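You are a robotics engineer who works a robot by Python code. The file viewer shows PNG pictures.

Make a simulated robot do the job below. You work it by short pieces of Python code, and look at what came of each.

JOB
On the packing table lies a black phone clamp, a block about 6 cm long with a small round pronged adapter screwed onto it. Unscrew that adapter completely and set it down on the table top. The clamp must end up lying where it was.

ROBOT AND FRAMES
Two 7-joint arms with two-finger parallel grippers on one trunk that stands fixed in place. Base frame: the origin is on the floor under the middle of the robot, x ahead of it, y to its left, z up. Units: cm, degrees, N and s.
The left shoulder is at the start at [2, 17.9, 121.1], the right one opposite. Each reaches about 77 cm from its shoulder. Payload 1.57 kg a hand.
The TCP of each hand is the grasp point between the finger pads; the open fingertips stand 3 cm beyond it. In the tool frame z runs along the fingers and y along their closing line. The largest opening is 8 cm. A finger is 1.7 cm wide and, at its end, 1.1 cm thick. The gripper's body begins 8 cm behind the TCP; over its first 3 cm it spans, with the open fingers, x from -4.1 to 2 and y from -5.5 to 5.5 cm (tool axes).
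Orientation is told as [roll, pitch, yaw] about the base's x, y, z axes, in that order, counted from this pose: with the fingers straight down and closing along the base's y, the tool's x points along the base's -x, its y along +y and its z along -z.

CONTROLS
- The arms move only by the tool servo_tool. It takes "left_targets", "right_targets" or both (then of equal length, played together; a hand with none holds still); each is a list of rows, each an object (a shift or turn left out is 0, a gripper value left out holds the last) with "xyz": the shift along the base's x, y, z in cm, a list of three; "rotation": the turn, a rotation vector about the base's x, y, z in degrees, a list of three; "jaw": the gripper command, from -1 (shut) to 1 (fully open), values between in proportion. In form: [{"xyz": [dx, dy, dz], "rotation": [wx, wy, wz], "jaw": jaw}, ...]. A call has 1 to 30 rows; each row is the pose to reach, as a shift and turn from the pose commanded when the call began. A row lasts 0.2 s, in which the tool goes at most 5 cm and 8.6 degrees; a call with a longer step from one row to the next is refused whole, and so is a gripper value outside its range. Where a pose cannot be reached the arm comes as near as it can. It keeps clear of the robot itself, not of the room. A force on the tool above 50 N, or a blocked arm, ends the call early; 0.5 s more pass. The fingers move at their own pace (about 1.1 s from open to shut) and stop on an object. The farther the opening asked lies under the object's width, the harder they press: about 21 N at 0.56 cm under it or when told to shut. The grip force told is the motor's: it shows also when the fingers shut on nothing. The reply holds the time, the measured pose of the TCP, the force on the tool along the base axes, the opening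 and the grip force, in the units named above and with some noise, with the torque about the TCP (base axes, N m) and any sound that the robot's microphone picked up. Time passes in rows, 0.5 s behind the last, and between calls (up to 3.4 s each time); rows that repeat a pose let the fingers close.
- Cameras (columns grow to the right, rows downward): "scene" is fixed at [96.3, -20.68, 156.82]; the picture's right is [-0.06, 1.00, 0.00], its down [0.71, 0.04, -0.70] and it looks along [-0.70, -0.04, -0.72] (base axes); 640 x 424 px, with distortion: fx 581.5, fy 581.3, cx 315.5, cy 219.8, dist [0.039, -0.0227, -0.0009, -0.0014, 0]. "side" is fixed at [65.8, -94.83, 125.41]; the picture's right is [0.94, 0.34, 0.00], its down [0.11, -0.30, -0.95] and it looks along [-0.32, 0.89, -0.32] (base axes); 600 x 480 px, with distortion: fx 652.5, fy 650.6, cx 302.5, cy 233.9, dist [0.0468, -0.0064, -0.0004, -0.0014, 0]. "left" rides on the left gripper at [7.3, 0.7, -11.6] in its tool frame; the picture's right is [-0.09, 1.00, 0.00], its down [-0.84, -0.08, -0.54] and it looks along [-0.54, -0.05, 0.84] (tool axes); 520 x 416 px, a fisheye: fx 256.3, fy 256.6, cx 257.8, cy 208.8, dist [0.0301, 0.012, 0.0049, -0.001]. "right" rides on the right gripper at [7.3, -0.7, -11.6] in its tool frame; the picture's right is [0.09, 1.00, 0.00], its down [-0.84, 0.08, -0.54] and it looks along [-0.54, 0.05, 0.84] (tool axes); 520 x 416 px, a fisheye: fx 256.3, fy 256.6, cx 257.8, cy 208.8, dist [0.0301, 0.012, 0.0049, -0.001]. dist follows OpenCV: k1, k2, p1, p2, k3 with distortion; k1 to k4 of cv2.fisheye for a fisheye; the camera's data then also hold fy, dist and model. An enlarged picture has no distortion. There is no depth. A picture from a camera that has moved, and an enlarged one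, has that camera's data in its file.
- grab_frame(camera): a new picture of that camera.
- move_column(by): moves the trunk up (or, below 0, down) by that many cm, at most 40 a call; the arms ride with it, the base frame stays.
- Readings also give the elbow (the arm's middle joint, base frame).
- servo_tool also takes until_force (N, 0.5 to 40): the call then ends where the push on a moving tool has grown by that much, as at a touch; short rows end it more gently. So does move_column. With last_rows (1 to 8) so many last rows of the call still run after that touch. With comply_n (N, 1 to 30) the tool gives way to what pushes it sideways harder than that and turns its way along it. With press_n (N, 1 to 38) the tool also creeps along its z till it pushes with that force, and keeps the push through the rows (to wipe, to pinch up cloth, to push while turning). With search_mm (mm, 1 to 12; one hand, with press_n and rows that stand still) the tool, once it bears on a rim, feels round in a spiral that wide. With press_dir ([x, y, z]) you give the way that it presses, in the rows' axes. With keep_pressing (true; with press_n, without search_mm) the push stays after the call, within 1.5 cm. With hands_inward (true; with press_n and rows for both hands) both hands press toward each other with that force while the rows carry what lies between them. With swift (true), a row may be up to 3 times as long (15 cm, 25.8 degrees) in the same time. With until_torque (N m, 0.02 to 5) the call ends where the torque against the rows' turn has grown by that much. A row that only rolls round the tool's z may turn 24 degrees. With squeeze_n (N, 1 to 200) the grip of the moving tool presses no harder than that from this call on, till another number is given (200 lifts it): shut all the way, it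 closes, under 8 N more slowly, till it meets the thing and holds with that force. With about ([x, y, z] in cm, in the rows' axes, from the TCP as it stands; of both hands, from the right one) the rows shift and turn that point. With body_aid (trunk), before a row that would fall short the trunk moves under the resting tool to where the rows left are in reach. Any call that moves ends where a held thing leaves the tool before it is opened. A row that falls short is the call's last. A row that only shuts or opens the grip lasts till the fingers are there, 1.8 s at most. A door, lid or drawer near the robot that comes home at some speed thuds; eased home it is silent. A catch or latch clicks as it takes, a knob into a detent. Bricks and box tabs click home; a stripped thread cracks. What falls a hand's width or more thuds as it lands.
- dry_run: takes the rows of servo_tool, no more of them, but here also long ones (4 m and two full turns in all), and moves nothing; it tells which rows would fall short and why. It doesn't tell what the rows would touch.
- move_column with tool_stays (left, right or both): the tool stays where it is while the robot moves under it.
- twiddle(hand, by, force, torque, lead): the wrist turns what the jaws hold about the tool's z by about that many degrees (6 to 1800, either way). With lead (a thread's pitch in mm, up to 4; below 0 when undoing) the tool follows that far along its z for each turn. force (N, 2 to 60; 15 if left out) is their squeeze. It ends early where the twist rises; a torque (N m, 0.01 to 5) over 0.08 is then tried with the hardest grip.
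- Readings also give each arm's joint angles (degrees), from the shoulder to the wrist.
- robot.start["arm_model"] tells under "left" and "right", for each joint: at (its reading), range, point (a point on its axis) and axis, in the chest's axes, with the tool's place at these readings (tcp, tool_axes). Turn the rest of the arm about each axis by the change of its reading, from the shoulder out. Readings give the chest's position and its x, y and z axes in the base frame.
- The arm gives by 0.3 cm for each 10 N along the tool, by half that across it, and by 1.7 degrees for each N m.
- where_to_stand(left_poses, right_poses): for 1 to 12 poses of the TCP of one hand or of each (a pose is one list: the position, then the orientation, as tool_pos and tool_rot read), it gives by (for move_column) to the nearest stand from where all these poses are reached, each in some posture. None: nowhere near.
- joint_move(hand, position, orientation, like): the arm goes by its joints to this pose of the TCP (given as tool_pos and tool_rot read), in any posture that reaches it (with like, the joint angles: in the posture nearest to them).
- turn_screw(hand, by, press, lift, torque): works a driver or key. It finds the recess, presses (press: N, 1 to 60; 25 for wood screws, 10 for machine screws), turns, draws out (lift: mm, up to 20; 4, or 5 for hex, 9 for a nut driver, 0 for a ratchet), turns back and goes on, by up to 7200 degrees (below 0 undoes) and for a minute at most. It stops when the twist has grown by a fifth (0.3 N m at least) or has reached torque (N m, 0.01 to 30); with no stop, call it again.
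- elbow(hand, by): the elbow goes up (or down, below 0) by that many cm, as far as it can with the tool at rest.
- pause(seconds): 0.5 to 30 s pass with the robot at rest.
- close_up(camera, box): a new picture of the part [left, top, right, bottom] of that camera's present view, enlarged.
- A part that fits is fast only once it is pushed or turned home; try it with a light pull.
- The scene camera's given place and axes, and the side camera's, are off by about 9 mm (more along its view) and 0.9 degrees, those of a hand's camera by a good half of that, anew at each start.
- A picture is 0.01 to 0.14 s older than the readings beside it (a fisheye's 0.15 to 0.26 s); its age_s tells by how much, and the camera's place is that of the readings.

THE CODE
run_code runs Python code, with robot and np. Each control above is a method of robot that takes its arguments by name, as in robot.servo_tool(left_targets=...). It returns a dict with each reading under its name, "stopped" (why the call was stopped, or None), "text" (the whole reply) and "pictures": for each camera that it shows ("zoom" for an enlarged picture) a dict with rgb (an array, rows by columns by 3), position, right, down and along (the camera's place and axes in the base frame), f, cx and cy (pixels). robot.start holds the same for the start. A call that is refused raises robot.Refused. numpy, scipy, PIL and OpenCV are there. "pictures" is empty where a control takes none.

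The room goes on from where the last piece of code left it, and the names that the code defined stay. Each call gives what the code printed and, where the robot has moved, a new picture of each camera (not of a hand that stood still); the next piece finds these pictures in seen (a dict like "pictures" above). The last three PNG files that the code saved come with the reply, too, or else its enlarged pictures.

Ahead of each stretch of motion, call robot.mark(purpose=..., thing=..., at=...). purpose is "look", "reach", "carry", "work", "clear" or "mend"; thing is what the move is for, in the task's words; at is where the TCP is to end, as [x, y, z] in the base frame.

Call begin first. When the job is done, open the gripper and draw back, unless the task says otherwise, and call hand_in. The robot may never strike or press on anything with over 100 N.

Request:
begin()

```text
The code runs in /workdir/runs/start0.
t: 0.0
left_tool_pos: [39.99, -1.62, 119.99]
left_tool_rot: [0.0, 0.0, 0.0]
left_force: [-0.1, -0.2, -0.6]
left_ft_torque: [-0.01, 0.01, 0.01]
left_finger_gap: 8.0
left_grip_force: 0.1
left_joint angles: [103.9, 10.4, -69.3, 78.0, -80.4, 115.2, -107.8]
left_elbow: [29.87, 20.57, 129.42]
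right_tool_pos: [29.21, -34.15, 113.7]
right_tool_rot: [0.1, 0.0, 0.0]
right_force: [0.1, -0.4, 0.0]
right_ft_torque: [-0.03, 0.03, -0.01]
right_finger_gap: 7.98
right_grip_force: 0.0
right_joint angles: [2.0, 111.5, 11.7, 116.3, 115.3, -92.2, 28.6]
right_elbow: [4.24, -44.59, 132.33]
trunk travel left (down, up): [-26.5, 30.5]
chest position: [-0.08, 0.04, 121.15]
chest axes: [[1.0, 0.0002, 0.0], [-0.0002, 1.0, 0.0], [0.0, 0.0, 1.0]]
at 0 s; pictures: scene, right, left, side
```

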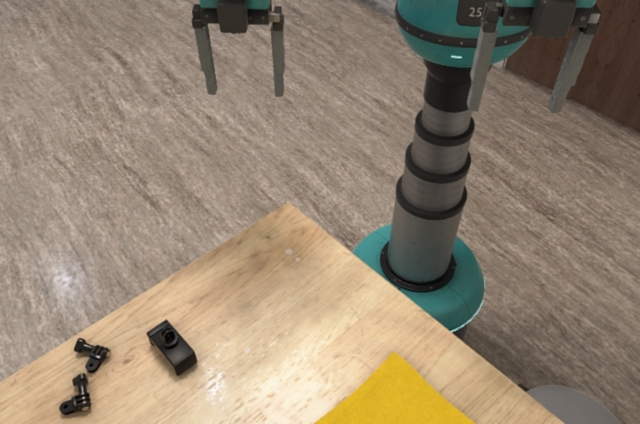

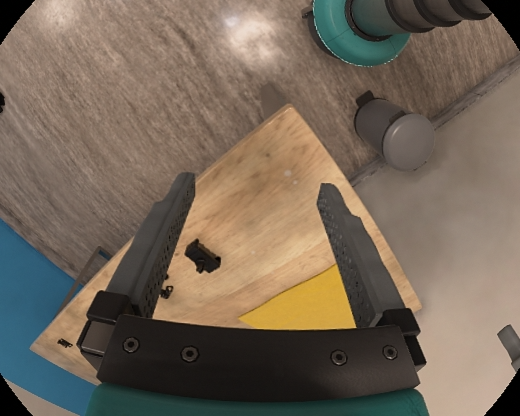

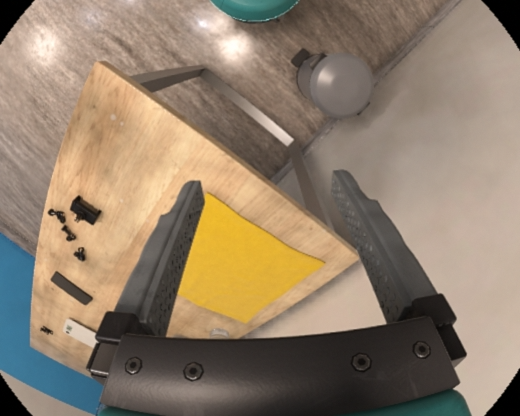

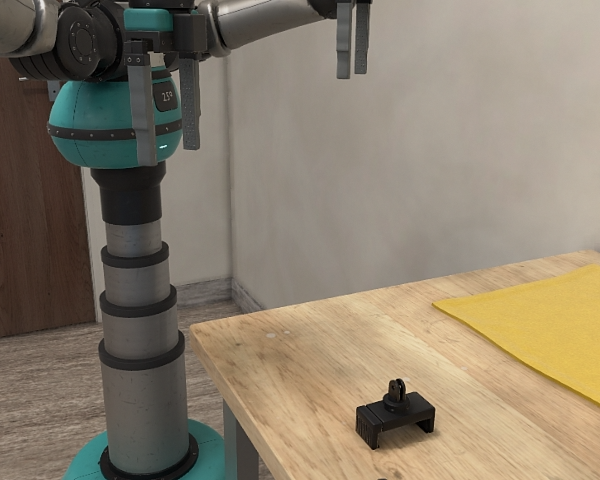

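```python
from PIL import Image
import cv2
a=robot.close_up(camera="scene",box=[130,305,220,385])
b=robot.close_up(camera="side",box=[345,365,450,460])
c=robot.close_up(camera="right",box=[165,225,245,290])
for r in (a,b,c):
    p=r['pictures']['zoom']; print({k:v for k,v in p.items() if k!='rgb'}, p['rgb'].shape)
print(robot.start['arm_model'])
for k,p in robot.start['pictures'].items(): print(k,{k:v for k,v in p.items() if k!='rgb'})
```

```text
{'position': array([ 96.3 , -20.68, 156.82]), 'right': array([-0.0583,  0.9983,  0.    ]), 'down': array([ 0.7144,  0.0417, -0.6985]), 'along': array([-0.6973, -0.0407, -0.7156]), 'f': 3078.3, 'cx': 1059.7, 'cy': -449.5, 'age_s': 0.084} (422, 640, 3)
{'position': array([ 65.8 , -94.83, 125.41]), 'right': array([0.9394, 0.3429, 0.    ]), 'down': array([ 0.1105, -0.3028, -0.9466]), 'along': array([-0.3246,  0.8892, -0.3223]), 'f': 3304.9, 'cx': -179.9, 'cy': -664.0, 'age_s': 0.117} (479, 600, 3)
{'position': array([ 22.02, -34.89, 125.3 ]), 'right': array([-9.230e-02,  9.957e-01,  2.000e-04]), 'down': array([0.8368, 0.0775, 0.542 ]), 'along': array([ 0.5397,  0.0502, -0.8403]), 'f': 1532.9, 'cx': 596.7, 'cy': -49.5, 'age_s': 0.194} (520, 520, 3)
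{'left': {'at': [103.87, 10.43, -69.26, 78.01, -80.43, 115.16, -107.77], 'range': [[-66.0, 170.0], [-23.0, 147.0], [-147.0, 147.0], [2.0, 144.0], [-164.0, 164.0], [-115.0, 115.0], [-172.0, 172.0]], 'point': [[2.0, 11.32, 0.0], [2.0, 17.92, 0.0], [10.34, 19.5, 2.06], [30.03, 20.59, 7.95], [35.0, 14.22, 12.03], [40.05, -1.54, 19.8], [40.05, -1.54, 14.3]], 'axis': [[0.0, -1.0, 0.0], [-0.2397, 0.0, 0.9709], [-0.9548, -0.181, -0.2357], [0.2864, -0.3482, -0.8926], [-0.2761, 0.8621, -0.4249], [0.9523, 0.3051, 0.0002], [-0.0001, -0.0003, 1.0]], 'slides': [False, False, False, False, False, False, False], 'tcp': [40.05, -1.53, -1.2], 'tool_axes': [[-1.0, 0.0002, -0.0001], [0.0002, 1.0, 0.0003], [0.0001, 0.0003, -1.0]]}, 'right': {'at': [2.05, 111.47, 11.67, 116.26, 115.26, -92.2, 28.62], 'range': [[-66.0, 170.0], [-23.0, 147.0], [-147.0, 147.0], [2.0, 144.0], [-164.0, 164.0], [-115.0, 115.0], [-172.0, 172.0]], 'point': [[2.0, -11.32, 0.0], [2.0, -17.92, 0.0], [1.89, -26.05, 3.2], [4.37, -44.81, 11.28], [13.1, -42.97, 12.82], [29.14, -34.23, 13.52], [29.14, -34.23, 8.02]], 'axis': [[0.0, -1.0, 0.0], [-0.9994, 0.0, -0.0357], [-0.0131, -0.9306, 0.3658], [-0.2347, 0.3585, 0.9035], [0.8775, 0.4781, 0.0382], [0.4785, -0.8781, 0.0005], [0.0001, -0.0005, -1.0]], 'slides': [False, False, False, False, False, False, False], 'tcp': [29.14, -34.24, -7.48], 'tool_axes': [[-1.0, 0.0006, -0.0001], [0.0006, 1.0, -0.0005], [0.0001, -0.0005, -1.0]]}}
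scene {'position': array([ 96.3 , -20.68, 156.82]), 'right': array([-0.0583,  0.9983,  0.    ]), 'down': array([ 0.7144,  0.0417, -0.6985]), 'along': array([-0.6973, -0.0407, -0.7156]), 'f': 581.5, 'cx': 315.5, 'cy': 219.8, 'fy': 581.3, 'dist': array([ 0.039 , -0.0227, -0.0009, -0.0014,  0.    ]), 'model': 'radial', 'age_s': 0.084}
right {'position': array([ 22.02, -34.89, 125.3 ]), 'right': array([-9.230e-02,  9.957e-01,  2.000e-04]), 'down': array([0.8368, 0.0775, 0.542 ]), 'along': array([ 0.5397,  0.0502, -0.8403]), 'f': 256.3, 'cx': 257.8, 'cy': 208.8, 'fy': 256.6, 'dist': array([ 0.0301,  0.012 ,  0.0049, -0.001 ]), 'model': 'fisheye', 'age_s': 0.194}
left {'position': array([ 32.72,  -0.9 , 131.59]), 'right': array([9.250e-02, 9.957e-01, 7.000e-04]), 'down': array([ 0.8372, -0.0782,  0.5413]), 'along': array([ 0.5391, -0.0495, -0.8408]), 'f': 256.3, 'cx': 257.8, 'cy': 208.8, 'fy': 256.6, 'dist': array([ 0.0301,  0.012 ,  0.0049, -0.001 ]), 'model': 'fisheye', 'age_s': 0.187}
side {'position': array([ 65.8 , -94.83, 125.41]), 'right': array([0.9394, 0.3429, 0.    ]), 'down': array([ 0.1105, -0.3028, -0.9466]), 'along': array([-0.3246,  0.8892, -0.3223]), 'f': 652.5, 'cx': 302.5, 'cy': 233.9, 'fy': 650.6, 'dist': array([ 0.0468, -0.0064, -0.0004, -0.0014,  0.    ]), 'model': 'radial', 'age_s': 0.117}
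at 0 s; pictures: 002_zoom.png, 003_zoom.png, 004_zoom.png
```

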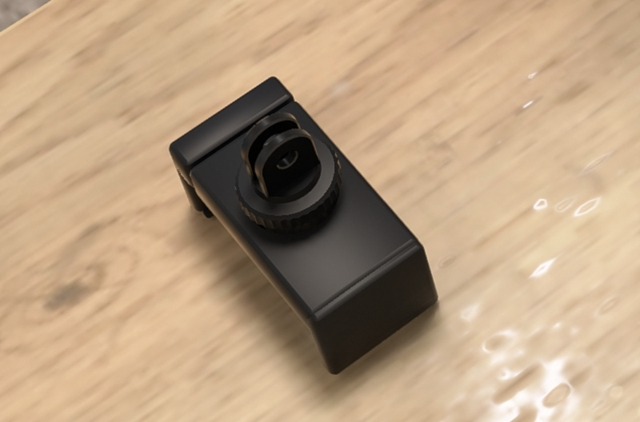

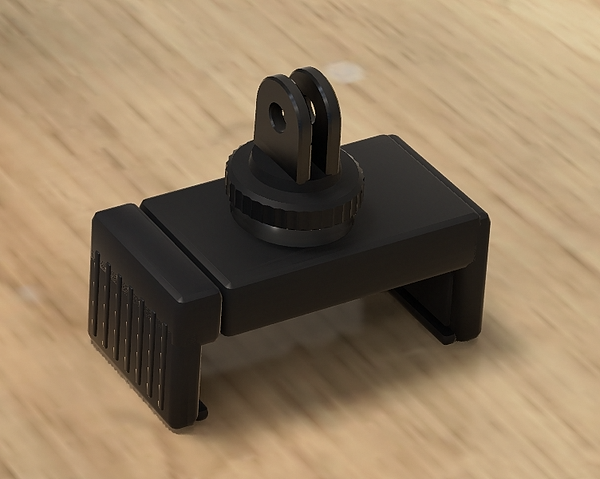

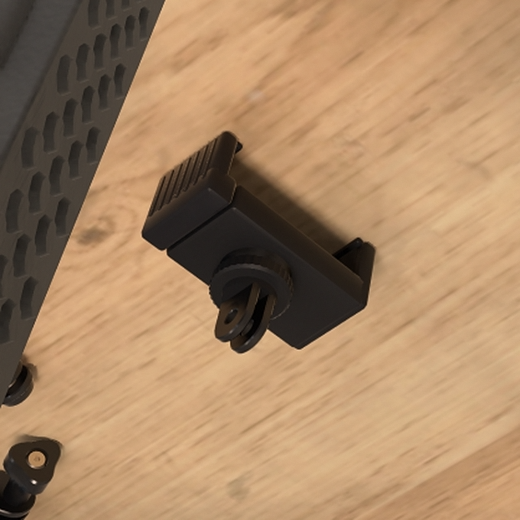

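```python
d=robot.close_up(camera="left",box=[55,185,115,235])
Z={'scene':a['pictures']['zoom'],'side':b['pictures']['zoom'],'right':c['pictures']['zoom'],'left':d['pictures']['zoom']}
def ray(p,u,v):
    if 'model' in p:
        K=np.array([[p['f'],0,p['cx']],[0,p.get('fy',p['f']),p['cy']],[0,0,1.]])
        pt=np.array([[[u,v]]],float)
        if p['model']=='fisheye': x,y=cv2.fisheye.undistortPoints(pt,K,np.array(p['dist'],float))[0,0]
        else: x,y=cv2.undistortPoints(pt,K,np.array(p['dist'],float))[0,0]
    else: x,y=(u-p['cx'])/p['f'],(v-p['cy'])/p['f']
    r=np.array(p['along'])+x*np.array(p['right'])+y*np.array(p['down'])
    return np.array(p['position'],float),r/np.linalg.norm(r)
def tri(rs):
    A=np.zeros((3,3));B=np.zeros(3)
    for o,r in rs:
        M=np.eye(3)-np.outer(r,r);A+=M;B+=M@o
    X=np.linalg.solve(A,B)
    return X,[float(np.linalg.norm(np.cross(X-o,r))) for o,r in rs]
def onz(p,u,v,z):
    o,r=ray(p,u,v);return o+r*(z-o[2])/r[2]
def proj(p,X):
    X=np.atleast_2d(X)-p['position'];C=np.c_[X@p['right'],X@p['down'],X@p['along']]
    if 'model' in p:
        K=np.array([[p['f'],0,p['cx']],[0,p.get('fy',p['f']),p['cy']],[0,0,1.]])
        if p['model']=='fisheye': return cv2.fisheye.projectPoints(C[None],np.zeros(3),np.zeros(3),K,np.array(p['dist'],float))[0].reshape(-1,2)
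        return cv2.projectPoints(C,np.zeros(3),np.zeros(3),K,np.array(p['dist'],float))[0].reshape(-1,2)
    return np.c_[C[:,0]/C[:,2]*p['f']+p['cx'],C[:,1]/C[:,2]*p['f']+p['cy']]
np.set_printoptions(precision=2,suppress=True)
pts={'A(ribbed, +x side)':{'scene':(171,148),'side':(180,302),'right':(143,236)},
'B(ribbed, -x side)':{'scene':(274,77),'side':(95,213),'right':(208,185)},
'C(far,+x)':{'scene':(315,322),'side':(488,219),'right':(299,348)},
'D(far,-x)':{'scene':(421,246),'side':(392,135),'right':(366,305)},
'prong1':{'scene':(270,116),'side':(280,75),'right':(226,338)},
'prong2':{'scene':(283,131),'side':(311,68),'right':(241,348)},
'footC':{'scene':(335,374),'side':(474,338)},
'footB':{'side':(92,343),'right':(227,131)},
'footD':{'scene':(438,299),'right':(373,246)}}
for k,v in pts.items():
    print(k,*tri([ray(Z[c_],*uv) for c_,uv in v.items()]))
    if len(v)==3:
        for ex in v: print('   w/o',ex,*tri([ray(Z[c_],*uv) for c_,uv in v.items() if c_!=ex]))
S=robot.start['pictures']
print('corner',tri([ray(S['scene'],289,203),ray(S['side'],191,325),ray(S['right'],290,104),ray(S['left'],98,61)]))
```

```text
A(ribbed, +x side) [ 54.81 -45.63  90.99] [0.40301834234210326, 0.6119359602564008, 0.565601021212795]
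   w/o scene [ 55.1  -45.8   90.83] [0.5212696007003599, 0.5212696007003544]
   w/o side [ 54.84 -45.28  91.71] [0.057222971147448176, 0.05722297114743083]
   w/o right [ 54.41 -45.68  90.46] [0.2993578277762702, 0.29935782777626785]
B(ribbed, -x side) [ 52.62 -43.56  91.02] [0.4476547241294137, 0.5955324071547536, 0.5188380834830237]
   w/o scene [ 52.94 -43.74  90.82] [0.4685738534158621, 0.4685738534158611]
   w/o side [ 52.62 -43.24  91.73] [0.08282041943084752, 0.08282041943084964]
   w/o right [ 52.23 -43.56  90.51] [0.34578164162898645, 0.34578164162900304]
C(far,+x) [ 59.39 -40.99  90.85] [0.4391098673478307, 0.6061806899985722, 0.5279899166767472]
   w/o scene [ 59.7  -41.16  90.68] [0.48803462609553966, 0.488034626095531]
   w/o side [ 59.34 -40.71  91.55] [0.11219234832917684, 0.11219234832916358]
   w/o right [ 59.05 -40.99  90.32] [0.34689106648835477, 0.34689106648834706]
D(far,-x) [ 57.21 -38.87  90.9 ] [0.4513256872084149, 0.6144161335235634, 0.5289850432664425]
   w/o scene [ 57.52 -39.04  90.73] [0.49024839136617776, 0.49024839136616705]
   w/o side [ 57.19 -38.61  91.61] [0.12852486323289783, 0.12852486323289003]
   w/o right [ 56.85 -38.83  90.36] [0.3529208104924188, 0.35292081049243346]
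prong1 [ 55.69 -42.46  93.96] [0.46967354652843407, 0.6183696297520632, 0.5401251224488385]
   w/o scene [ 56.01 -42.71  93.82] [0.4843799124563471, 0.48437991245633827]
   w/o side [ 55.67 -42.17  94.64] [0.17326114201556458, 0.17326114201557705]
   w/o right [ 55.31 -42.4   93.41] [0.35195359375403734, 0.3519535937540368]
prong2 [ 56.12 -42.04  93.95] [0.48821236216448416, 0.6070160732070439, 0.5080301785063738]
   w/o scene [ 56.46 -42.28  93.8 ] [0.4506258946133325, 0.4506258946133107]
   w/o side [ 56.06 -41.76  94.62] [0.17213434138861403, 0.17213434138861297]
   w/o right [ 55.76 -41.97  93.43] [0.3820908706562539, 0.38209087065624986]
footC [ 58.95 -40.97  87.68] [0.3439420654133327, 0.34394206541332584]
footB [ 53.05 -43.78  88.11] [0.5516944029983628, 0.5516944029983725]
footD [ 57.14 -38.64  89.07] [0.1938584916126419, 0.1938584916126423]
corner (array([ 27.13, -29.31,  88.14]), [1.0253375964074742, 0.4653836575334055, 0.7498532094951404, 0.7909811109479199])
at 0 s; pictures: 005_zoom.png
```

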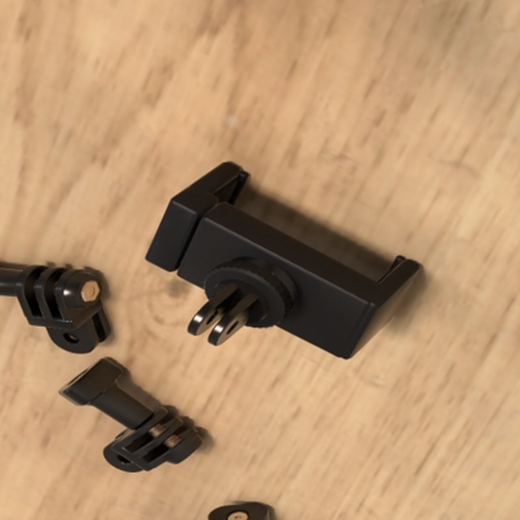

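```python
g1=robot.close_up(camera="side",box=[70,0,270,180])['pictures']['zoom']
g2=robot.close_up(camera="scene",box=[160,0,320,106])['pictures']['zoom']
g3=robot.close_up(camera="scene",box=[440,0,620,120])['pictures']['zoom']
for n,p in (('g1',g1),('g2',g2),('g3',g3)): Image.fromarray(p['rgb']).save(n+'.png')
for uv in [(289,203),(0,381),(562,424),(394,352),(316,423),(474,423),(92,353),(78,398)]:
    print(uv,onz(S['scene'],*uv,88.3))
print({k:v for k,v in robot.start.items() if k not in('pictures','arm_model','text')})
```

```text
(289, 203) [ 25.82 -29.29  88.3 ]
(0, 381) [ 60.79 -63.27  88.3 ]
(562, 424) [62.54  7.48 88.3 ]
(394, 352) [ 53.74 -12.58  88.3 ]
(316, 423) [ 64.25 -22.48  88.3 ]
(474, 423) [63.09 -3.19 88.3 ]
(92, 353) [ 56.15 -52.94  88.3 ]
(78, 398) [ 62.59 -52.56  88.3 ]
{'stopped': None, 't': 0.0, 'left_tool_pos': [39.99, -1.62, 119.99], 'left_tool_rot': [0.0, 0.0, 0.0], 'left_force': [-0.1, -0.2, -0.6], 'left_ft_torque': [-0.01, 0.01, 0.01], 'left_finger_gap': 8.0, 'left_grip_force': 0.1, 'left_joint angles': [103.9, 10.4, -69.3, 78.0, -80.4, 115.2, -107.8], 'left_elbow': [29.87, 20.57, 129.42], 'right_tool_pos': [29.21, -34.15, 113.7], 'right_tool_rot': [0.1, 0.0, 0.0], 'right_force': [0.1, -0.4, 0.0], 'right_ft_torque': [-0.03, 0.03, -0.01], 'right_finger_gap': 7.98, 'right_grip_force': 0.0, 'right_joint angles': [2.0, 111.5, 11.7, 116.3, 115.3, -92.2, 28.6], 'right_elbow': [4.24, -44.59, 132.33], 'trunk travel left (down, up)': [-26.5, 30.5], 'chest position': [-0.08, 0.04, 121.15], 'chest axes': [[1.0, 0.0002, 0.0], [-0.0002, 1.0, 0.0], [0.0, 0.0, 1.0]]}
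at 0 s; pictures: g1.png, g2.png, g3.png
```

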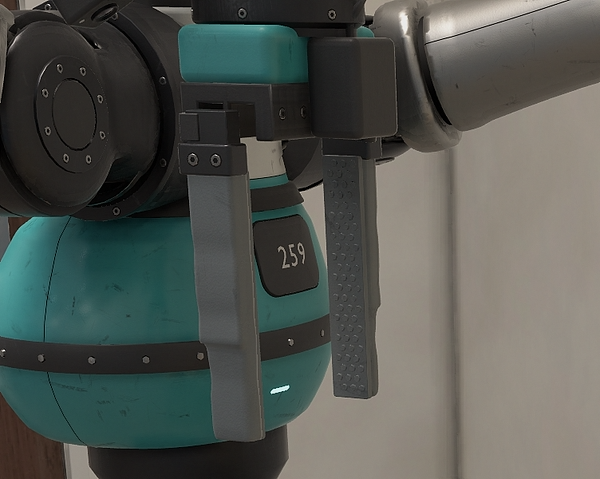

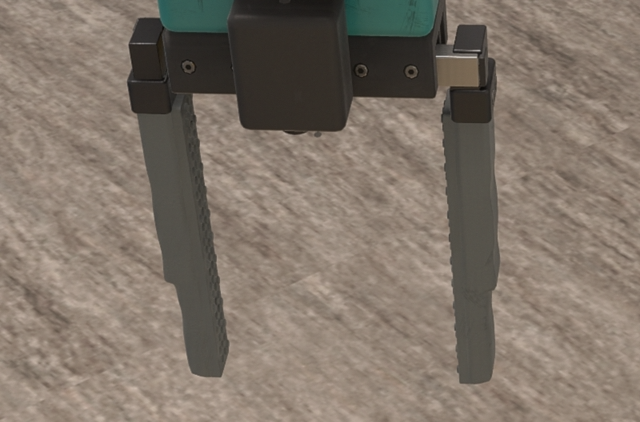

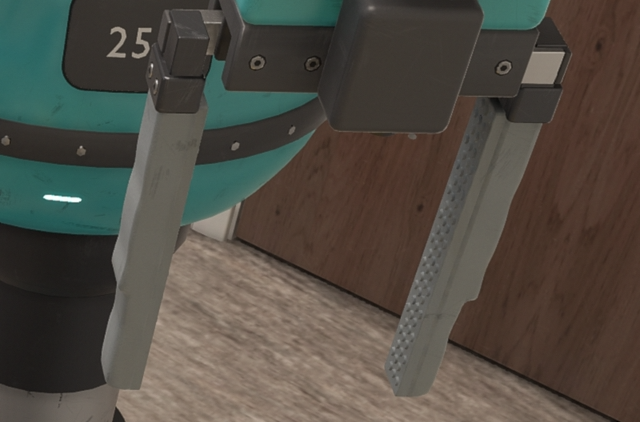

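```python
from scipy.spatial.transform import Rotation as Rot
R0=np.diag([-1.,1,-1])
def Rof(rpy): return Rot.from_euler('xyz',rpy,degrees=True).as_matrix()@R0
def rpyof(R): return Rot.from_matrix(R@R0).as_euler('xyz',degrees=True)
def pose(r,h): return np.array(r[h+'_tool_pos'],float),Rof(r[h+'_tool_rot'])
def tips(r,h):
    p,R=pose(r,h);g=r[h+'_finger_gap']/2
    L=np.array([[x,s*y,3] for s in(-1,1) for y in (g,g+1.1) for x in(-.85,.85)])
    return p+L@R.T
def draw(p,X,col=(255,0,0),im=None):
    im=p['rgb'].copy() if im is None else im
    for u,v in proj(p,X): cv2.circle(im,(int(round(u)),int(round(v))),2,col,-1)
    return im
st=robot.start
h1=robot.close_up(camera="right",box=[160,155,215,210])['pictures']['zoom']
h2=robot.close_up(camera="right",box=[300,165,355,220])['pictures']['zoom']
h3=robot.close_up(camera="left",box=[165,165,220,220])['pictures']['zoom']
h4=robot.close_up(camera="left",box=[315,155,370,210])['pictures']['zoom']
g4=robot.close_up(camera="side",box=[295,0,415,96])['pictures']['zoom']
Image.fromarray(np.vstack([np.hstack([draw(h1,tips(st,'right')),draw(h2,tips(st,'right'))]),np.hstack([draw(h3,tips(st,'left')),draw(h4,tips(st,'left'))])])).save('o1.png')
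Image.fromarray(np.hstack([draw(g1,np.vstack([tips(st,'right'),S['right']['position']]))[:478],draw(g4,tips(st,'left'))[:478]])).save('o2.png')
Image.fromarray(np.hstack([draw(g2,tips(st,'right')),draw(g3,tips(st,'left'))])).save('o3.png')
```

```text
at 0 s; pictures: o1.png, o2.png, o3.png
```

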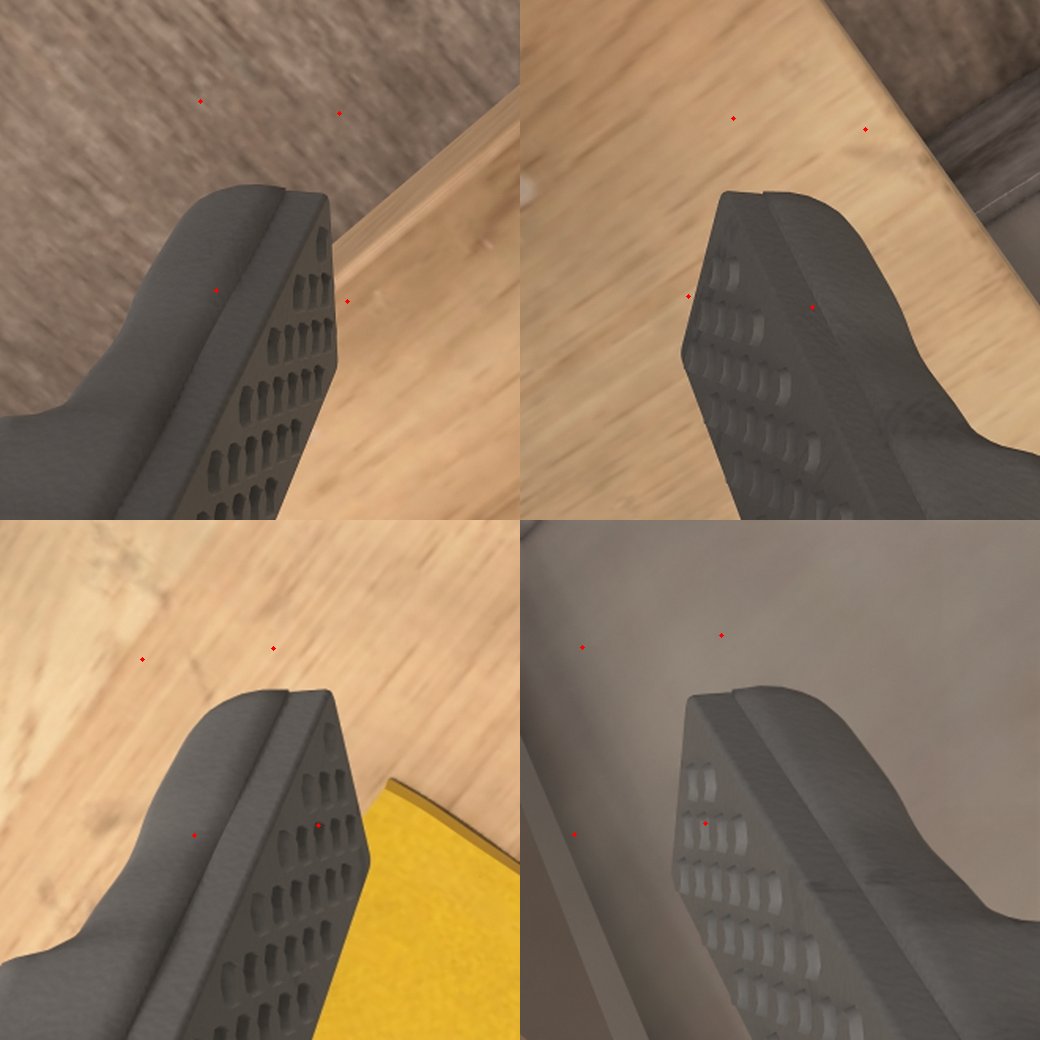

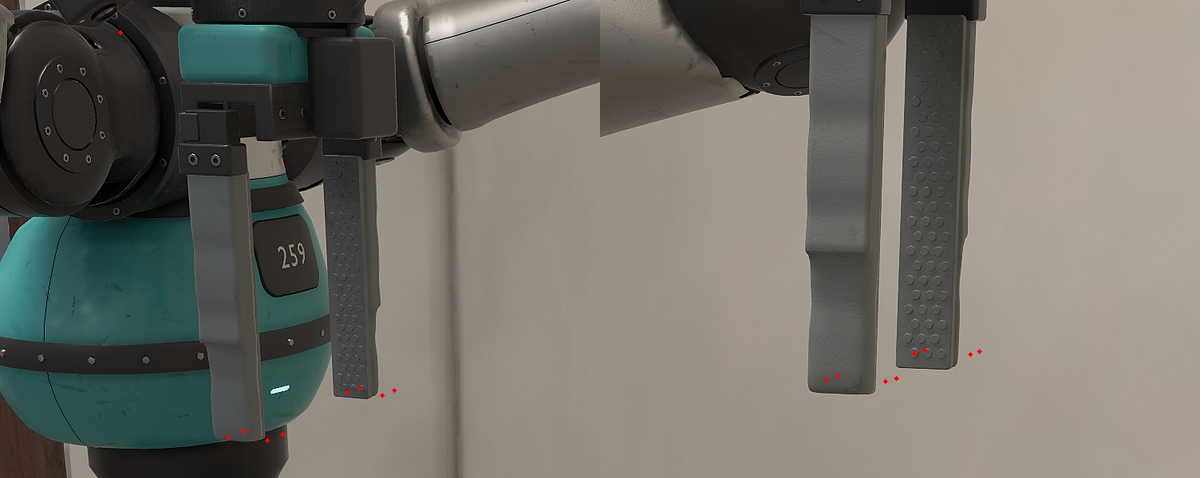

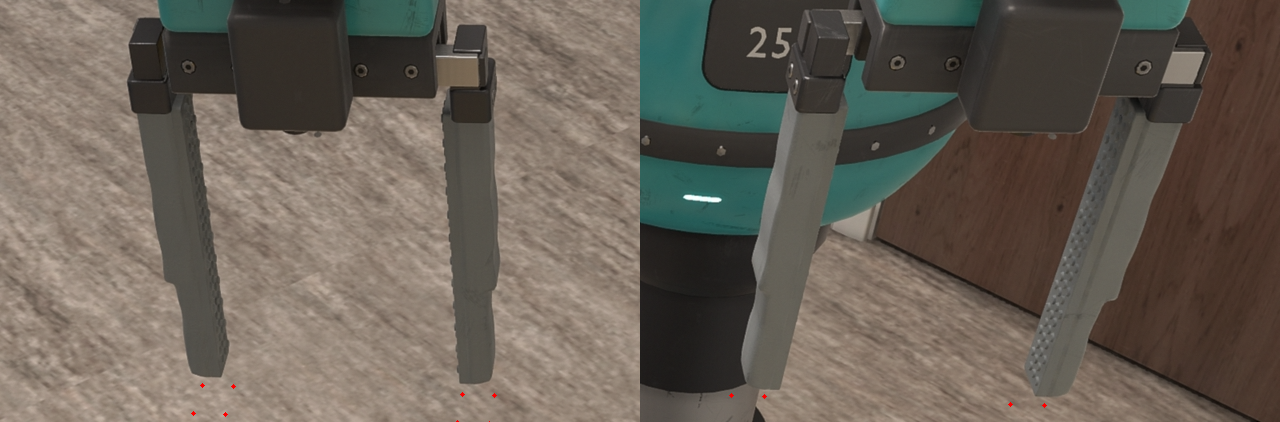

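```python
from scipy.optimize import least_squares
CAM=['scene','side','right','left']
def corr(p,cam,x):
    # x: 6 per camera, in the camera's own axes
    i=CAM.index(cam);dx=x[6*i:6*i+3];w=x[6*i+3:6*i+6]
    M=np.c_[p['right'],p['down'],p['along']]
    q=dict(p);q['position']=p['position']+M@dx
    M2=M@Rot.from_rotvec(w,degrees=True).as_matrix()
    q['right'],q['down'],q['along']=M2.T
    return q
tipobs=[(h1,'right',st,'right',1,-1,(328,194)),(h1,'right',st,'right',-1,-1,(338,364)),(h2,'right',st,'right',1,1,(203,191)),(h2,'right',st,'right',-1,1,(161,356)),
(h3,'left',st,'left',1,-1,(330,169)),(h3,'left',st,'left',-1,-1,(371,343)),(h4,'left',st,'left',1,1,(168,176)),(h4,'left',st,'left',-1,1,(152,362)),
(g1,'side',st,'right',1,1,(333,397)),(g1,'side',st,'right',-1,1,(368,399)),(g4,'side',st,'left',1,1,(297,367)),(g4,'side',st,'left',-1,1,(351,369)),(g1,'side',st,'right',-1,-1,(265,438)),
(g2,'scene',st,'right',-1,-1,(222,377)),(g2,'scene',st,'right',1,-1,(229,352)),(g2,'scene',st,'right',-1,1,(459,383)),
(g3,'scene',st,'left',-1,-1,(140,389)),(g3,'scene',st,'left',-1,1,(396,396)),(g3,'scene',st,'left',1,1,(385,372))]
names=list(pts)
for k,uv in zip(names,[(146,259),(172,200),(347,359),(381,303),(195,333),(216,343),None,(229,161),(421,263)]):
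    if uv: pts[k]['left']=uv
W={k:[(Z[c_],c_,uv,3.) for c_,uv in v.items()] for k,v in pts.items()}
W['corner']=[(S['scene'],'scene',(289,203),1.5),(S['side'],'side',(191,325),1.5),(S['right'],'right',(290,104),1.5),(S['left'],'left',(98,61),1.5)]
W['cloth']=[(S['scene'],'scene',(394,352),1.),(S['side'],'side',(432,303),1.),(h3,'left',(388,266),5.)]
W['cloth2']=[(S['right'],'right',(239,319),1.)]
del W['cloth2']
def BA():
    keys=list(W)
    X0=[tri([ray(p,*uv) for p,c_,uv,s in W[k]])[0] for k in keys]
    def res(x):
        r=list(x[:24]/np.array([.5,.5,.8,.55,.55,.55]*2+[.3,.3,.45,.33,.33,.33]*2))
        w,zt=x[24:26];r+=[(w-.78)/.1,(zt-3)/.1]
        for p,cam,rd,h,sx,sy,uv in tipobs:
            P,R=pose(rd,h);X=P+R@np.array([sx*w,sy*rd[h+'_finger_gap']/2,zt])
            q=corr(p,cam,x);s=p['f']*(.04 if cam==h else .08)/np.linalg.norm(X-q['position'])
            r+=list((proj(q,X)[0]-uv)/s)
        for j,k in enumerate(keys):
            X=x[26+3*j:29+3*j]
            for p,cam,uv,s in W[k]: r+=list((proj(corr(p,cam,x),X)[0]-uv)/s)
        return np.array(r)
    s=least_squares(res,np.r_[np.zeros(24),.78,3,np.ravel(X0)])
    sd=np.sqrt(np.diag(np.linalg.inv(s.jac.T@s.jac)))
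    print(s.x[:24].reshape(4,6),s.x[24:26],'rms',np.sqrt(np.mean(s.fun**2)),'max',abs(s.fun).max())
    for j,k in enumerate(keys): print(k,s.x[26+3*j:29+3*j],sd[26+3*j:29+3*j])
    return s.x[:24],{k:s.x[26+3*j:29+3*j] for j,k in enumerate(keys)}
CX,PW=BA()
```

```text
[[-0.27  0.06  0.63 -0.69  0.08  0.24]
 [ 0.21  0.11  0.4   0.38  0.25 -0.18]
 [-0.02 -0.54 -0.06 -0.08  0.32  0.14]
 [-0.68 -0.32  0.65  0.22  0.25 -0.37]] [0.8  2.91] rms 0.6325083984425794 max 2.274543397398544
A(ribbed, +x side) [ 55.07 -45.45  90.72] [0.09 0.1  0.14]
B(ribbed, -x side) [ 52.92 -43.35  90.73] [0.09 0.09 0.14]
C(far,+x) [ 59.7  -40.82  90.62] [0.09 0.1  0.15]
D(far,-x) [ 57.53 -38.66  90.63] [0.09 0.09 0.14]
prong1 [ 56.03 -42.24  93.69] [0.09 0.09 0.14]
prong2 [ 56.48 -41.81  93.68] [0.09 0.09 0.14]
footC [ 59.63 -40.81  88.03] [0.1  0.11 0.16]
footB [ 52.98 -43.38  88.01] [0.1  0.1  0.14]
footD [ 57.48 -38.7   88.06] [0.1  0.1  0.16]
corner [ 27.43 -29.21  88.03] [0.15 0.14 0.21]
cloth [ 55.11 -13.    88.73] [0.12 0.1  0.17]
at 0 s; pictures: none, as the robot has not moved
```

```python
C0=np.mean([PW[k] for k in names[:4]],0); 
ax=(PW[names[2]]+PW[names[3]]-PW[names[0]]-PW[names[1]])/2; print(C0,np.degrees(np.arctan2(ax[1],ax[0])),np.linalg.norm(ax))
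def unit(v): v=np.array(v,float);return v/np.linalg.norm(v)
def Rflat(az,dn):
    a_,d_=np.radians([az,dn]);z=np.array([np.cos(a_)*np.cos(d_),np.sin(a_)*np.cos(d_),-np.sin(d_)])
    x=np.array([np.cos(a_)*np.sin(d_),np.sin(a_)*np.sin(d_),np.cos(d_)])
    return np.c_[x,np.cross(z,x),z]
def rv(Ra,Rb): return Rot.from_matrix(Rb@Ra.T).as_rotvec(degrees=True)
def row(p0,Ra,p,R,jaw=None):
    r={'xyz':[float(v) for v in p-p0],'rotation':[float(v) for v in rv(Ra,R)]}
    if jaw is not None:r['jaw']=float(jaw)
    return r
def seg(pa,Ra,pb,Rb,n):
    w=rv(Ra,Rb);return [(pa+(pb-pa)*t,Rot.from_rotvec(w*t,degrees=True).as_matrix()@Ra) for t in np.arange(1,n+1)/n]
pR,RR=pose(st,'right');pL,RL=pose(st,'left')
Rg=Rflat(-44.8,20);G=np.array([C0[0],C0[1],89.8]);pg=G-Rg[:,2]*1.7
print(rv(RR,Rg),np.linalg.norm(rv(RR,Rg)),rpyof(Rg),pg)
ppre=pg-Rg[:,2]*5+[0,0,2]
path=seg(pR,RR,ppre,Rg,20)+seg(ppre,Rg,pg,Rg,2)
r=robot.dry_run(right_targets=[row(pR,RR,*q) for q in path]);print(r)
print(robot.where_to_stand(right_poses=[list(pg)+list(rpyof(Rg))]))
```

```text
[ 56.31 -42.07  90.68] 45.248757455583274 6.55997973219071
[-80.23  32.95 114.55] 143.67758198888274 [ -0.   70.  135.2] [ 55.17 -40.94  90.38]
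{'stopped': None, 'text': 'right hand would fall short: row 17, 18, 19, 20, 21, 22 (row 17: joint 1, 2 at its end (1 is at the shoulder); short by 0.9 cm and 4.0 degrees; another posture of the arm reaches the last pose; with body_aid the robot looks for a place from which the rows are in reach)', 'right hand would fall short': 'row 17, 18, 19, 20, 21, 22 (row 17: joint 1, 2 at its end (1 is at the shoulder); short by 0.9 cm and 4.0 degrees; another posture of the arm reaches the last pose; with body_aid the robot looks for a place from which the rows are in reach)', 'pictures': {}}
{'stopped': None, 'text': 'by: -10.0', 'by': -10.0, 'pictures': {}}
at 0 s; pictures: scene, side
```

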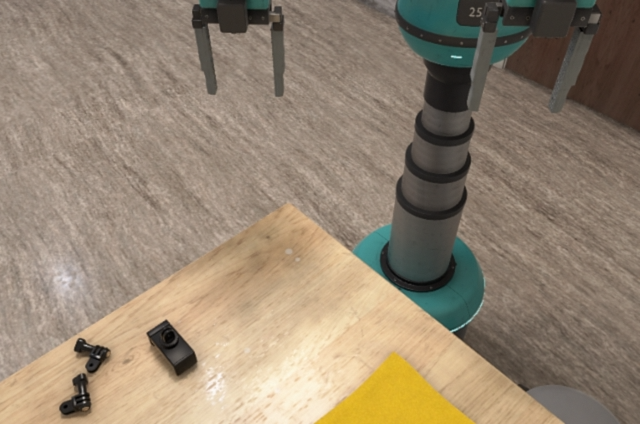

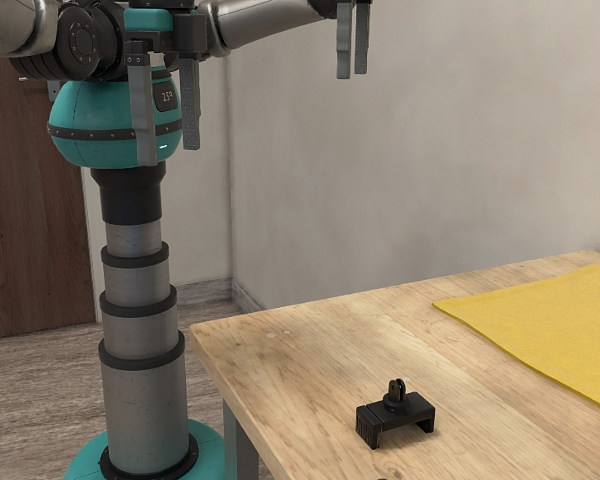

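```python
AM=st['arm_model']
def rotm(a,t):
    K=np.array([[0,-a[2],a[1]],[a[2],0,-a[0]],[-a[1],a[0],0]]);return np.eye(3)+np.sin(t)*K+(1-np.cos(t))*K@K
def fk(h,q,cz=121.15):
    m=AM[h];R=np.eye(3);t=np.array([0,0,cz]);P=[];A=[]
    for i in range(7):
        a_=unit(m['axis'][i]);p=np.array(m['point'][i]);P.append(R@p+t);A.append(R@a_)
        Ri=rotm(a_,np.radians(q[i]-m['at'][i]));t=t+R@(p-Ri@p);R=R@Ri
    return R@np.array(m['tcp'])+t,R@np.array(m['tool_axes']).T,np.array(P),np.array(A)
def ik(h,p,R,q0,cz=121.15,it=80):
    q=np.array(q0,float);lo,hi=np.array(AM[h]['range']).T
    for _ in range(it):
        pp,Rr,P,A=fk(h,q,cz);e=np.r_[p-pp,20*Rot.from_matrix(R@Rr.T).as_rotvec()]
        if np.linalg.norm(e)<.02:break
        J=np.r_[np.cross(A,pp-P).T,20*A.T]
        dq=np.degrees(J.T@np.linalg.solve(J@J.T+2*np.eye(6),e));dq*=min(1,20/abs(dq).max());q=np.clip(q+dq,lo,hi)
    return q,np.linalg.norm(e),min((q-lo).min(),(hi-q).min())
rng=np.random.default_rng(0)
def sols(h,p,R,cz,n=40,show=6):
    lo,hi=np.array(AM[h]['range']).T;o=[]
    for _ in range(n):
        q,e,m=ik(h,p,R,rng.uniform(lo,hi),cz)
        if e<.05 and all(abs(q-q2).max()>25 for _,q2 in o):o.append((m,q))
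    o.sort(key=lambda t:-t[0])
    for m,q in o[:show]: P=fk(h,q,cz)[2];print('  ',round(m),q.round(0),'elbow',P[3].round(0),'wrist',P[5].round(0))
    return o
for cz in (121.15,111):
    print(cz);sols('right',pg,Rg,cz,show=10)
```

```text
121.15
   48 [  21.   25.  -14.   80.  -34.  -58. -111.] elbow [ 14. -30.  97.] wrist [ 41. -27.  98.]
   44 [ 48.  48. -73.  80.  -9. -71. -76.] elbow [ 18. -38. 107.] wrist [ 41. -27.  98.]
   19 [ 21.  23. -11.  80. 145.  57.  67.] elbow [ 14. -29.  97.] wrist [ 41. -27.  98.]
   7 [  88.   40. -140.   80.   16.  -69.  -42.] elbow [ 25. -35. 118.] wrist [ 41. -27.  98.]
   6 [ 84. -17. 133.  80.  49. -29.  28.] elbow [ 30. -11. 116.] wrist [ 41. -27.  98.]
   0 [ 38.  45. -55.  80. 164.  69.  95.] elbow [ 17. -37. 104.] wrist [ 41. -27.  98.]
   0 [  91.  -10.  147.   80. -132.   37. -165.] elbow [ 31. -14. 119.] wrist [ 41. -27.  98.]
   0 [  36.  -19.   52.   80.  -46.  -21. -172.] elbow [ 20. -10.  99.] wrist [ 41. -27.  98.]
   0 [ 42. -23.  62.  80. -39. -16. 172.] elbow [ 21.  -9. 101.] wrist [ 41. -27.  98.]
   0 [  87.   40. -139.   80. -164.   69.  137.] elbow [ 25. -35. 118.] wrist [ 41. -27.  98.]
111
   41 [  28.   34.  -19.   94.  -20.  -74. -119.] elbow [ 16. -34.  91.] wrist [ 41. -27.  98.]
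   37 [  40.   49.  -44.   94.   -8.  -78. -100.] elbow [ 17. -39.  96.] wrist [ 41. -27.  98.]
   17 [ 25.  10.   8.  94. 147.  62.  36.] elbow [ 17. -23.  86.] wrist [ 41. -27.  98.]
   15 [ 100.   51. -132.   94.   19.  -74.  -59.] elbow [ 22. -39. 113.] wrist [ 41. -27.  98.]
   0 [ 31.  40. -26.  94. 164.  76.  68.] elbow [ 16. -36.  92.] wrist [ 41. -27.  98.]
   0 [  94.   53. -123.   94. -164.   76.  117.] elbow [ 21. -40. 111.] wrist [ 41. -27.  98.]
   0 [108. -13. 147.  94.  40. -33.  17.] elbow [ 30. -13. 118.] wrist [ 41. -27.  98.]
at 0 s; pictures: none, as the robot has not moved
```

```python
qR0=np.array(st['right_joint angles']);qL0=np.array(st['left_joint angles'])
ppre=pg-Rg[:,2]*5+[0,0,1.0]
qpre,e,m=ik('right',ppre,Rg,[40,50,-55,90,-15,-75,-85]);print(qpre,e,m,fk('right',qpre)[2][3])
path=[fk('right',qR0+(qpre-qR0)*t)[:2] for t in np.arange(1,29)/28]
for p,R in path[::3]:print(p,R[:,2])
print(robot.dry_run(right_targets=[row(pR,RR,*q) for q in path+[(pg,Rg)]])['text'])
def meet(M,yaw,tilt,tdir=138):
    t=np.radians(tdir);T=Rot.from_rotvec(np.array([-np.sin(t),np.cos(t),0])*tilt,degrees=True).as_matrix()
    Q=T@Rot.from_euler('z',yaw,degrees=True).as_matrix()
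    return np.array(M)+Q@(pg-G),Q@Rg,T
for M,yaw,tilt in [((45,-21,96),45,20),((45,-22,96),55,20)]:
    pm,Rm,T=meet(M,yaw,tilt);print(M,yaw,pm,rpyof(Rm))
    q,e,m=ik('right',pm,Rm,qpre);print(' R',q.round(0),e,m,fk('right',q)[2][[3,5]])
    for ly in (90,135,180,225,270):
        Rl=T@Rof([0,0,ly]);pl=np.array(M)+T[:,2]*(0.9+.2+3)
        q0=np.array([70,0,-70,50,-60,70,-130+ly]);q,e,m=ik('left',pl,Rl,q0);print(' L',ly,q.round(0),round(e,2),round(m),fk('left',q)[2][3])
```

```text
[ 36.38  48.97 -56.51  95.5  -14.   -81.22 -85.33] 0.004587433230081143 33.783819589519055 [ 15.64 -38.34 105.25]
[ 29.87 -35.93 112.65] [ 0.03 -0.03 -1.  ]
[ 31.76 -40.68 109.33] [ 0.1  -0.11 -0.99]
[ 33.33 -44.61 105.71] [ 0.14 -0.21 -0.97]
[ 34.84 -47.52 102.04] [ 0.17 -0.31 -0.93]
[ 36.56 -49.26  98.57] [ 0.2  -0.42 -0.89]
[ 38.7  -49.75  95.6 ] [ 0.25 -0.51 -0.82]
[ 41.39 -48.91  93.38] [ 0.31 -0.6  -0.74]
[ 44.62 -46.67  92.14] [ 0.41 -0.66 -0.63]
[ 48.23 -42.93  92.02] [ 0.53 -0.68 -0.5 ]
[ 51.84 -37.63  93.09] [ 0.67 -0.66 -0.34]
every row is in reach
(45, -21, 96) 45 [ 43.31 -20.92  96.14] [  70.07   75.85 -112.07]
 R [ 27.  61. -73. 125. -48. -68. -89.] 0.000901519634894181 19.16213862260011 [[ 10.07 -42.21 106.97]
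 [ 22.4  -19.94  97.89]]
 L 90 [  95.  -10. -100.   69.  -94.   66.   -9.] 0.01 13 [ 30.16  10.19 123.  ]
 L 135 [  95.  -10. -100.   69.  -94.   66.   36.] 0.01 13 [ 30.16  10.2  123.  ]
 L 180 [  95.  -10. -100.   69.  -94.   66.   81.] 0.01 13 [ 30.16  10.2  123.  ]
 L 225 [  95.  -10. -100.   69.  -94.   66.  126.] 0.01 13 [ 30.16  10.2  123.  ]
 L 270 [  95.  -10. -100.   69.  -94.   66.  171.] 0.0 1 [ 30.16  10.2  122.97]
(45, -22, 96) 55 [ 43.32 -22.19  96.21] [  65.28   72.69 -107.28]
 R [ 26.  70. -71. 125. -49. -53. -85.] 0.006858553895815968 19.37999092992345 [[  8.3  -44.36 110.33]
 [ 22.62 -24.53  98.83]]
 L 90 [  95.  -12. -100.   66.  -94.   66.  -10.] 0.01 11 [ 29.84   9.1  122.88]
 L 135 [  95.  -12. -100.   66.  -94.   66.   35.] 0.01 11 [ 29.85   9.11 122.88]
 L 180 [  95.  -12. -100.   66.  -94.   66.   80.] 0.01 11 [ 29.85   9.11 122.88]
 L 225 [  95.  -12. -100.   66.  -94.   66.  125.] 0.01 11 [ 29.85   9.11 122.88]
 L 270 [  94.  -12. -100.   66.  -94.   66.  170.] 0.01 2 [ 29.85   9.11 122.86]
at 0 s; pictures: scene, side
```

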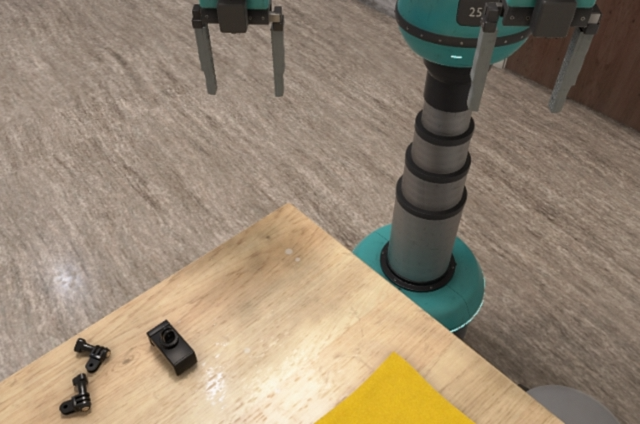

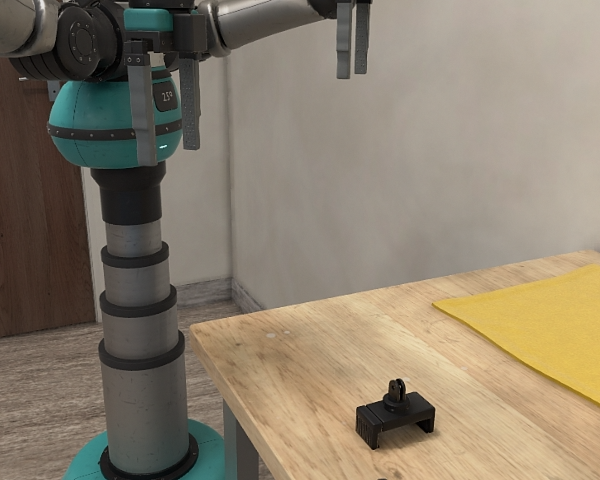

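```python
ppre=pg-Rg[:,2]*5.5+[0,0,1.0]
qpre,e,m=ik('right',ppre,Rg,[40,50,-55,90,-15,-75,-85])
def mk(bl,n=24):
    out=[]
    for s in np.arange(1,n+1)/n:
        t=0.6*s+0.4*(3*s*s-2*s**3)
        p,R=fk('right',qR0+(qpre-qR0)*t)[:2]
        l=pR+(ppre-pR)*t
        p=l+bl*(p-l)*[1,1,0]
        out.append((p,R))
    out[-1]=(ppre,Rg)
    return out
for bl in (0,0.3,0.6):
    path=mk(bl)
    print(bl,max(np.linalg.norm(rv(a_[1],b_[1])) for a_,b_ in zip(path,path[1:])),
      min(np.linalg.norm(p+R@[0,s*4.5,3]-(C0+unit(ax)*k)) for p,R in path for s in(-1,1) for k in(-3,0,3)),
      robot.dry_run(right_targets=[row(pR,RR,*q) for q in path+[(pg,Rg)]])['text'])
```

```text
0 8.244517207277049 4.48819834369227 right hand would fall short: row 21, 22, 23, 24, 25 (row 21: joint 1, 2 at its end (1 is at the shoulder); short by 0.9 cm and 5.0 degrees; another posture of the arm reaches the last pose; with body_aid the robot looks for a place from which the rows are in reach)
0.3 8.244517207277049 4.48819834369227 right hand would fall short: row 21, 22, 23, 24, 25 (row 21: joint 1, 2 at its end (1 is at the shoulder); short by 0.4 cm and 1.0 degrees; another posture of the arm reaches the last pose; with body_aid the robot looks for a place from which the rows are in reach)
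0.6 8.244517207277049 4.331184485607949 right hand would fall short: row 22, 23, 24, 25 (row 22: joint 1, 2 at its end (1 is at the shoulder); short by 1.5 cm and 6.0 degrees; another posture of the arm reaches the last pose; with body_aid the robot looks for a place from which the rows are in reach)
at 0 s; pictures: scene, side
```

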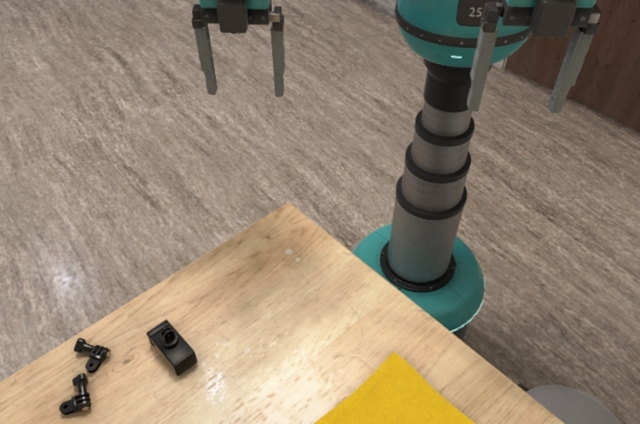

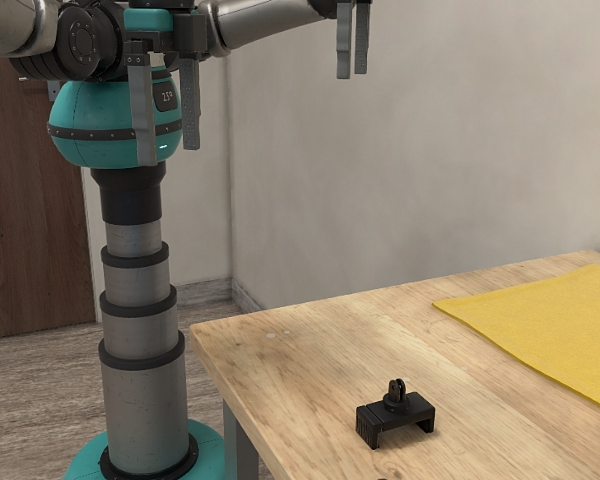

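```python
ppre=pg-Rg[:,2]*5.5+[0,0,3.5]
qpre,e,m=ik('right',ppre,Rg,[42,52,-62,95,-10,-80,-82]);print(qpre)
pp=[fk('right',qR0+(qpre-qR0)*t)[:2] for t in np.linspace(0,1,60)]
T_=np.array([p+R@[0,s*4.6,3] for p,R in pp for s in(-1,1)])
zmin=T_[:,2].min();dmin=np.linalg.norm(T_-PW['prong1'],axis=1).min();print(zmin,dmin)
assert zmin>90.5 and dmin>3
robot.mark(purpose="reach",thing="phone clamp",at=[float(v) for v in pg])
r=robot.joint_move(hand='right',position=[float(v) for v in ppre],orientation=[float(v) for v in rpyof(Rg)],like=[float(v) for v in qpre]);print(r['text'])
r1=r
```

```text
[ 42.43  52.49 -62.13 100.28  -9.18 -85.17 -84.48]
90.3543086911387 2.3952717777679124
Traceback (most recent call last):
  File "code10", line 7, in <module>
    assert zmin>90.5 and dmin>3
           ^^^^^^^^^^^^^^^^^^^^
AssertionError
at 0 s; pictures: none, as the robot has not moved
```

```python
ppre=pg-Rg[:,2]*7+[0,0,5.5]
qpre,e,m=ik('right',ppre,Rg,[42,52,-62,95,-10,-80,-82]);print(qpre)
pp=[fk('right',qR0+(qpre-qR0)*t)[:2] for t in np.linspace(0,1,60)]
T_=np.array([p+R@[0,s*4.6,3] for p,R in pp for s in(-1,1)])
zmin=T_[:,2].min();dmin=np.linalg.norm(T_-PW['prong1'],axis=1).min();print(zmin,dmin)
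assert zmin>90.5 and dmin>3
robot.mark(purpose="reach",thing="phone clamp",at=[float(v) for v in pg])
r=robot.joint_move(hand='right',position=[float(v) for v in ppre],orientation=[float(v) for v in rpyof(Rg)],like=[float(v) for v in qpre]);print(r['text'])
r1=r
```

```text
[ 43.55  53.95 -61.15 106.28  -7.41 -89.93 -86.73]
92.17751821277129 4.347692744092665
t: 3.2
left_tool_pos: [39.98, -1.63, 119.99]
left_tool_rot: [0.0, 0.0, 0.0]
left_force: [-0.1, -0.2, -0.8]
left_ft_torque: [0.03, -0.03, 0.02]
left_finger_gap: 8.0
left_grip_force: 0.1
left_joint angles: [103.8, 10.5, -69.3, 78.1, -80.5, 115.1, -107.7]
left_elbow: [29.87, 20.57, 129.42]
right_tool_pos: [50.58, -36.26, 98.32]
right_tool_rot: [0.7, 69.9, 136.0]
right_force: [0.1, 0.5, 0.3]
right_ft_torque: [-0.01, -0.02, 0.04]
right_finger_gap: 7.98
right_grip_force: 0.2
right_joint angles: [42.6, 53.6, -59.7, 106.2, -7.8, -89.7, -87.8]
right_elbow: [16.12, -39.88, 107.92]
trunk travel left (down, up): [-26.5, 30.5]
chest position: [-0.09, 0.03, 121.2]
chest axes: [[1.0, 0.0, 0.0001], [0.0, 1.0, 0.0001], [-0.0001, -0.0001, 1.0]]
at 3 s; pictures: scene, right, side
```

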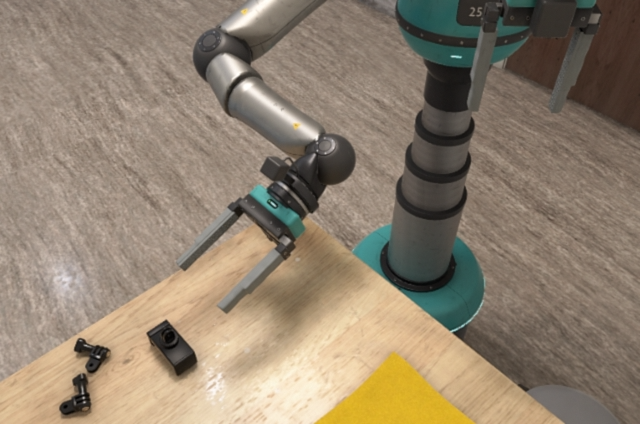

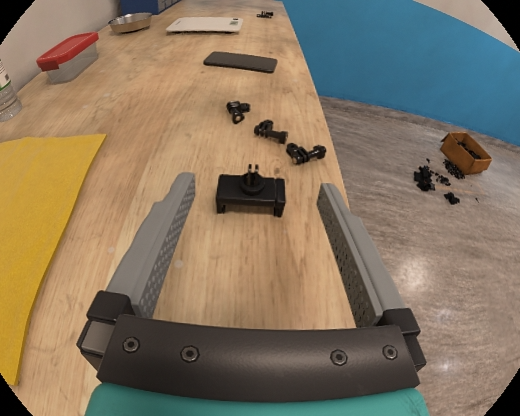

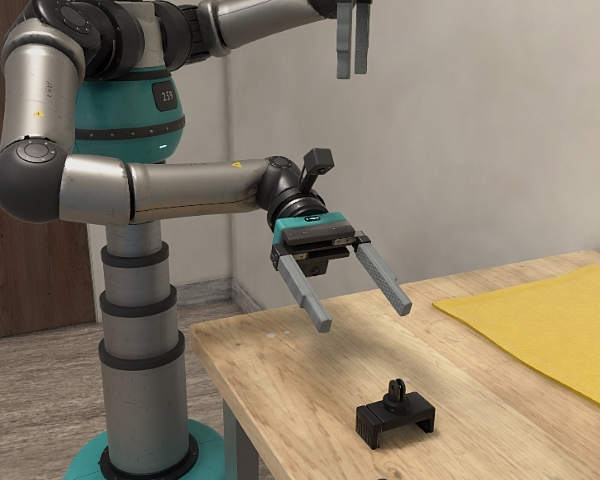

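```python
def zoom(cam,box): return robot.close_up(camera=cam,box=box)['pictures']['zoom']
k1=zoom('right',[205,145,297,237]);k2=zoom('side',[300,290,450,410]);k3=zoom('scene',[155,240,275,320])
X=np.array([PW[k] for k in names])
def ptips(r,h):
    p,R=pose(r,h);g=r[h+'_finger_gap']/2
    return p+np.array([[x,s*g,2.91] for s in(-1,1) for x in(-.8,.8)])@R.T
X=np.vstack([X,ptips(r1,'right')])
for n,p,c_ in(('k1',k1,'right'),('k2',k2,'side'),('k3',k3,'scene')):
    Image.fromarray(draw(corr(p,c_,CX),X)).save(n+'.png')
```

```text
at 3 s; pictures: k1.png, k2.png, k3.png
```

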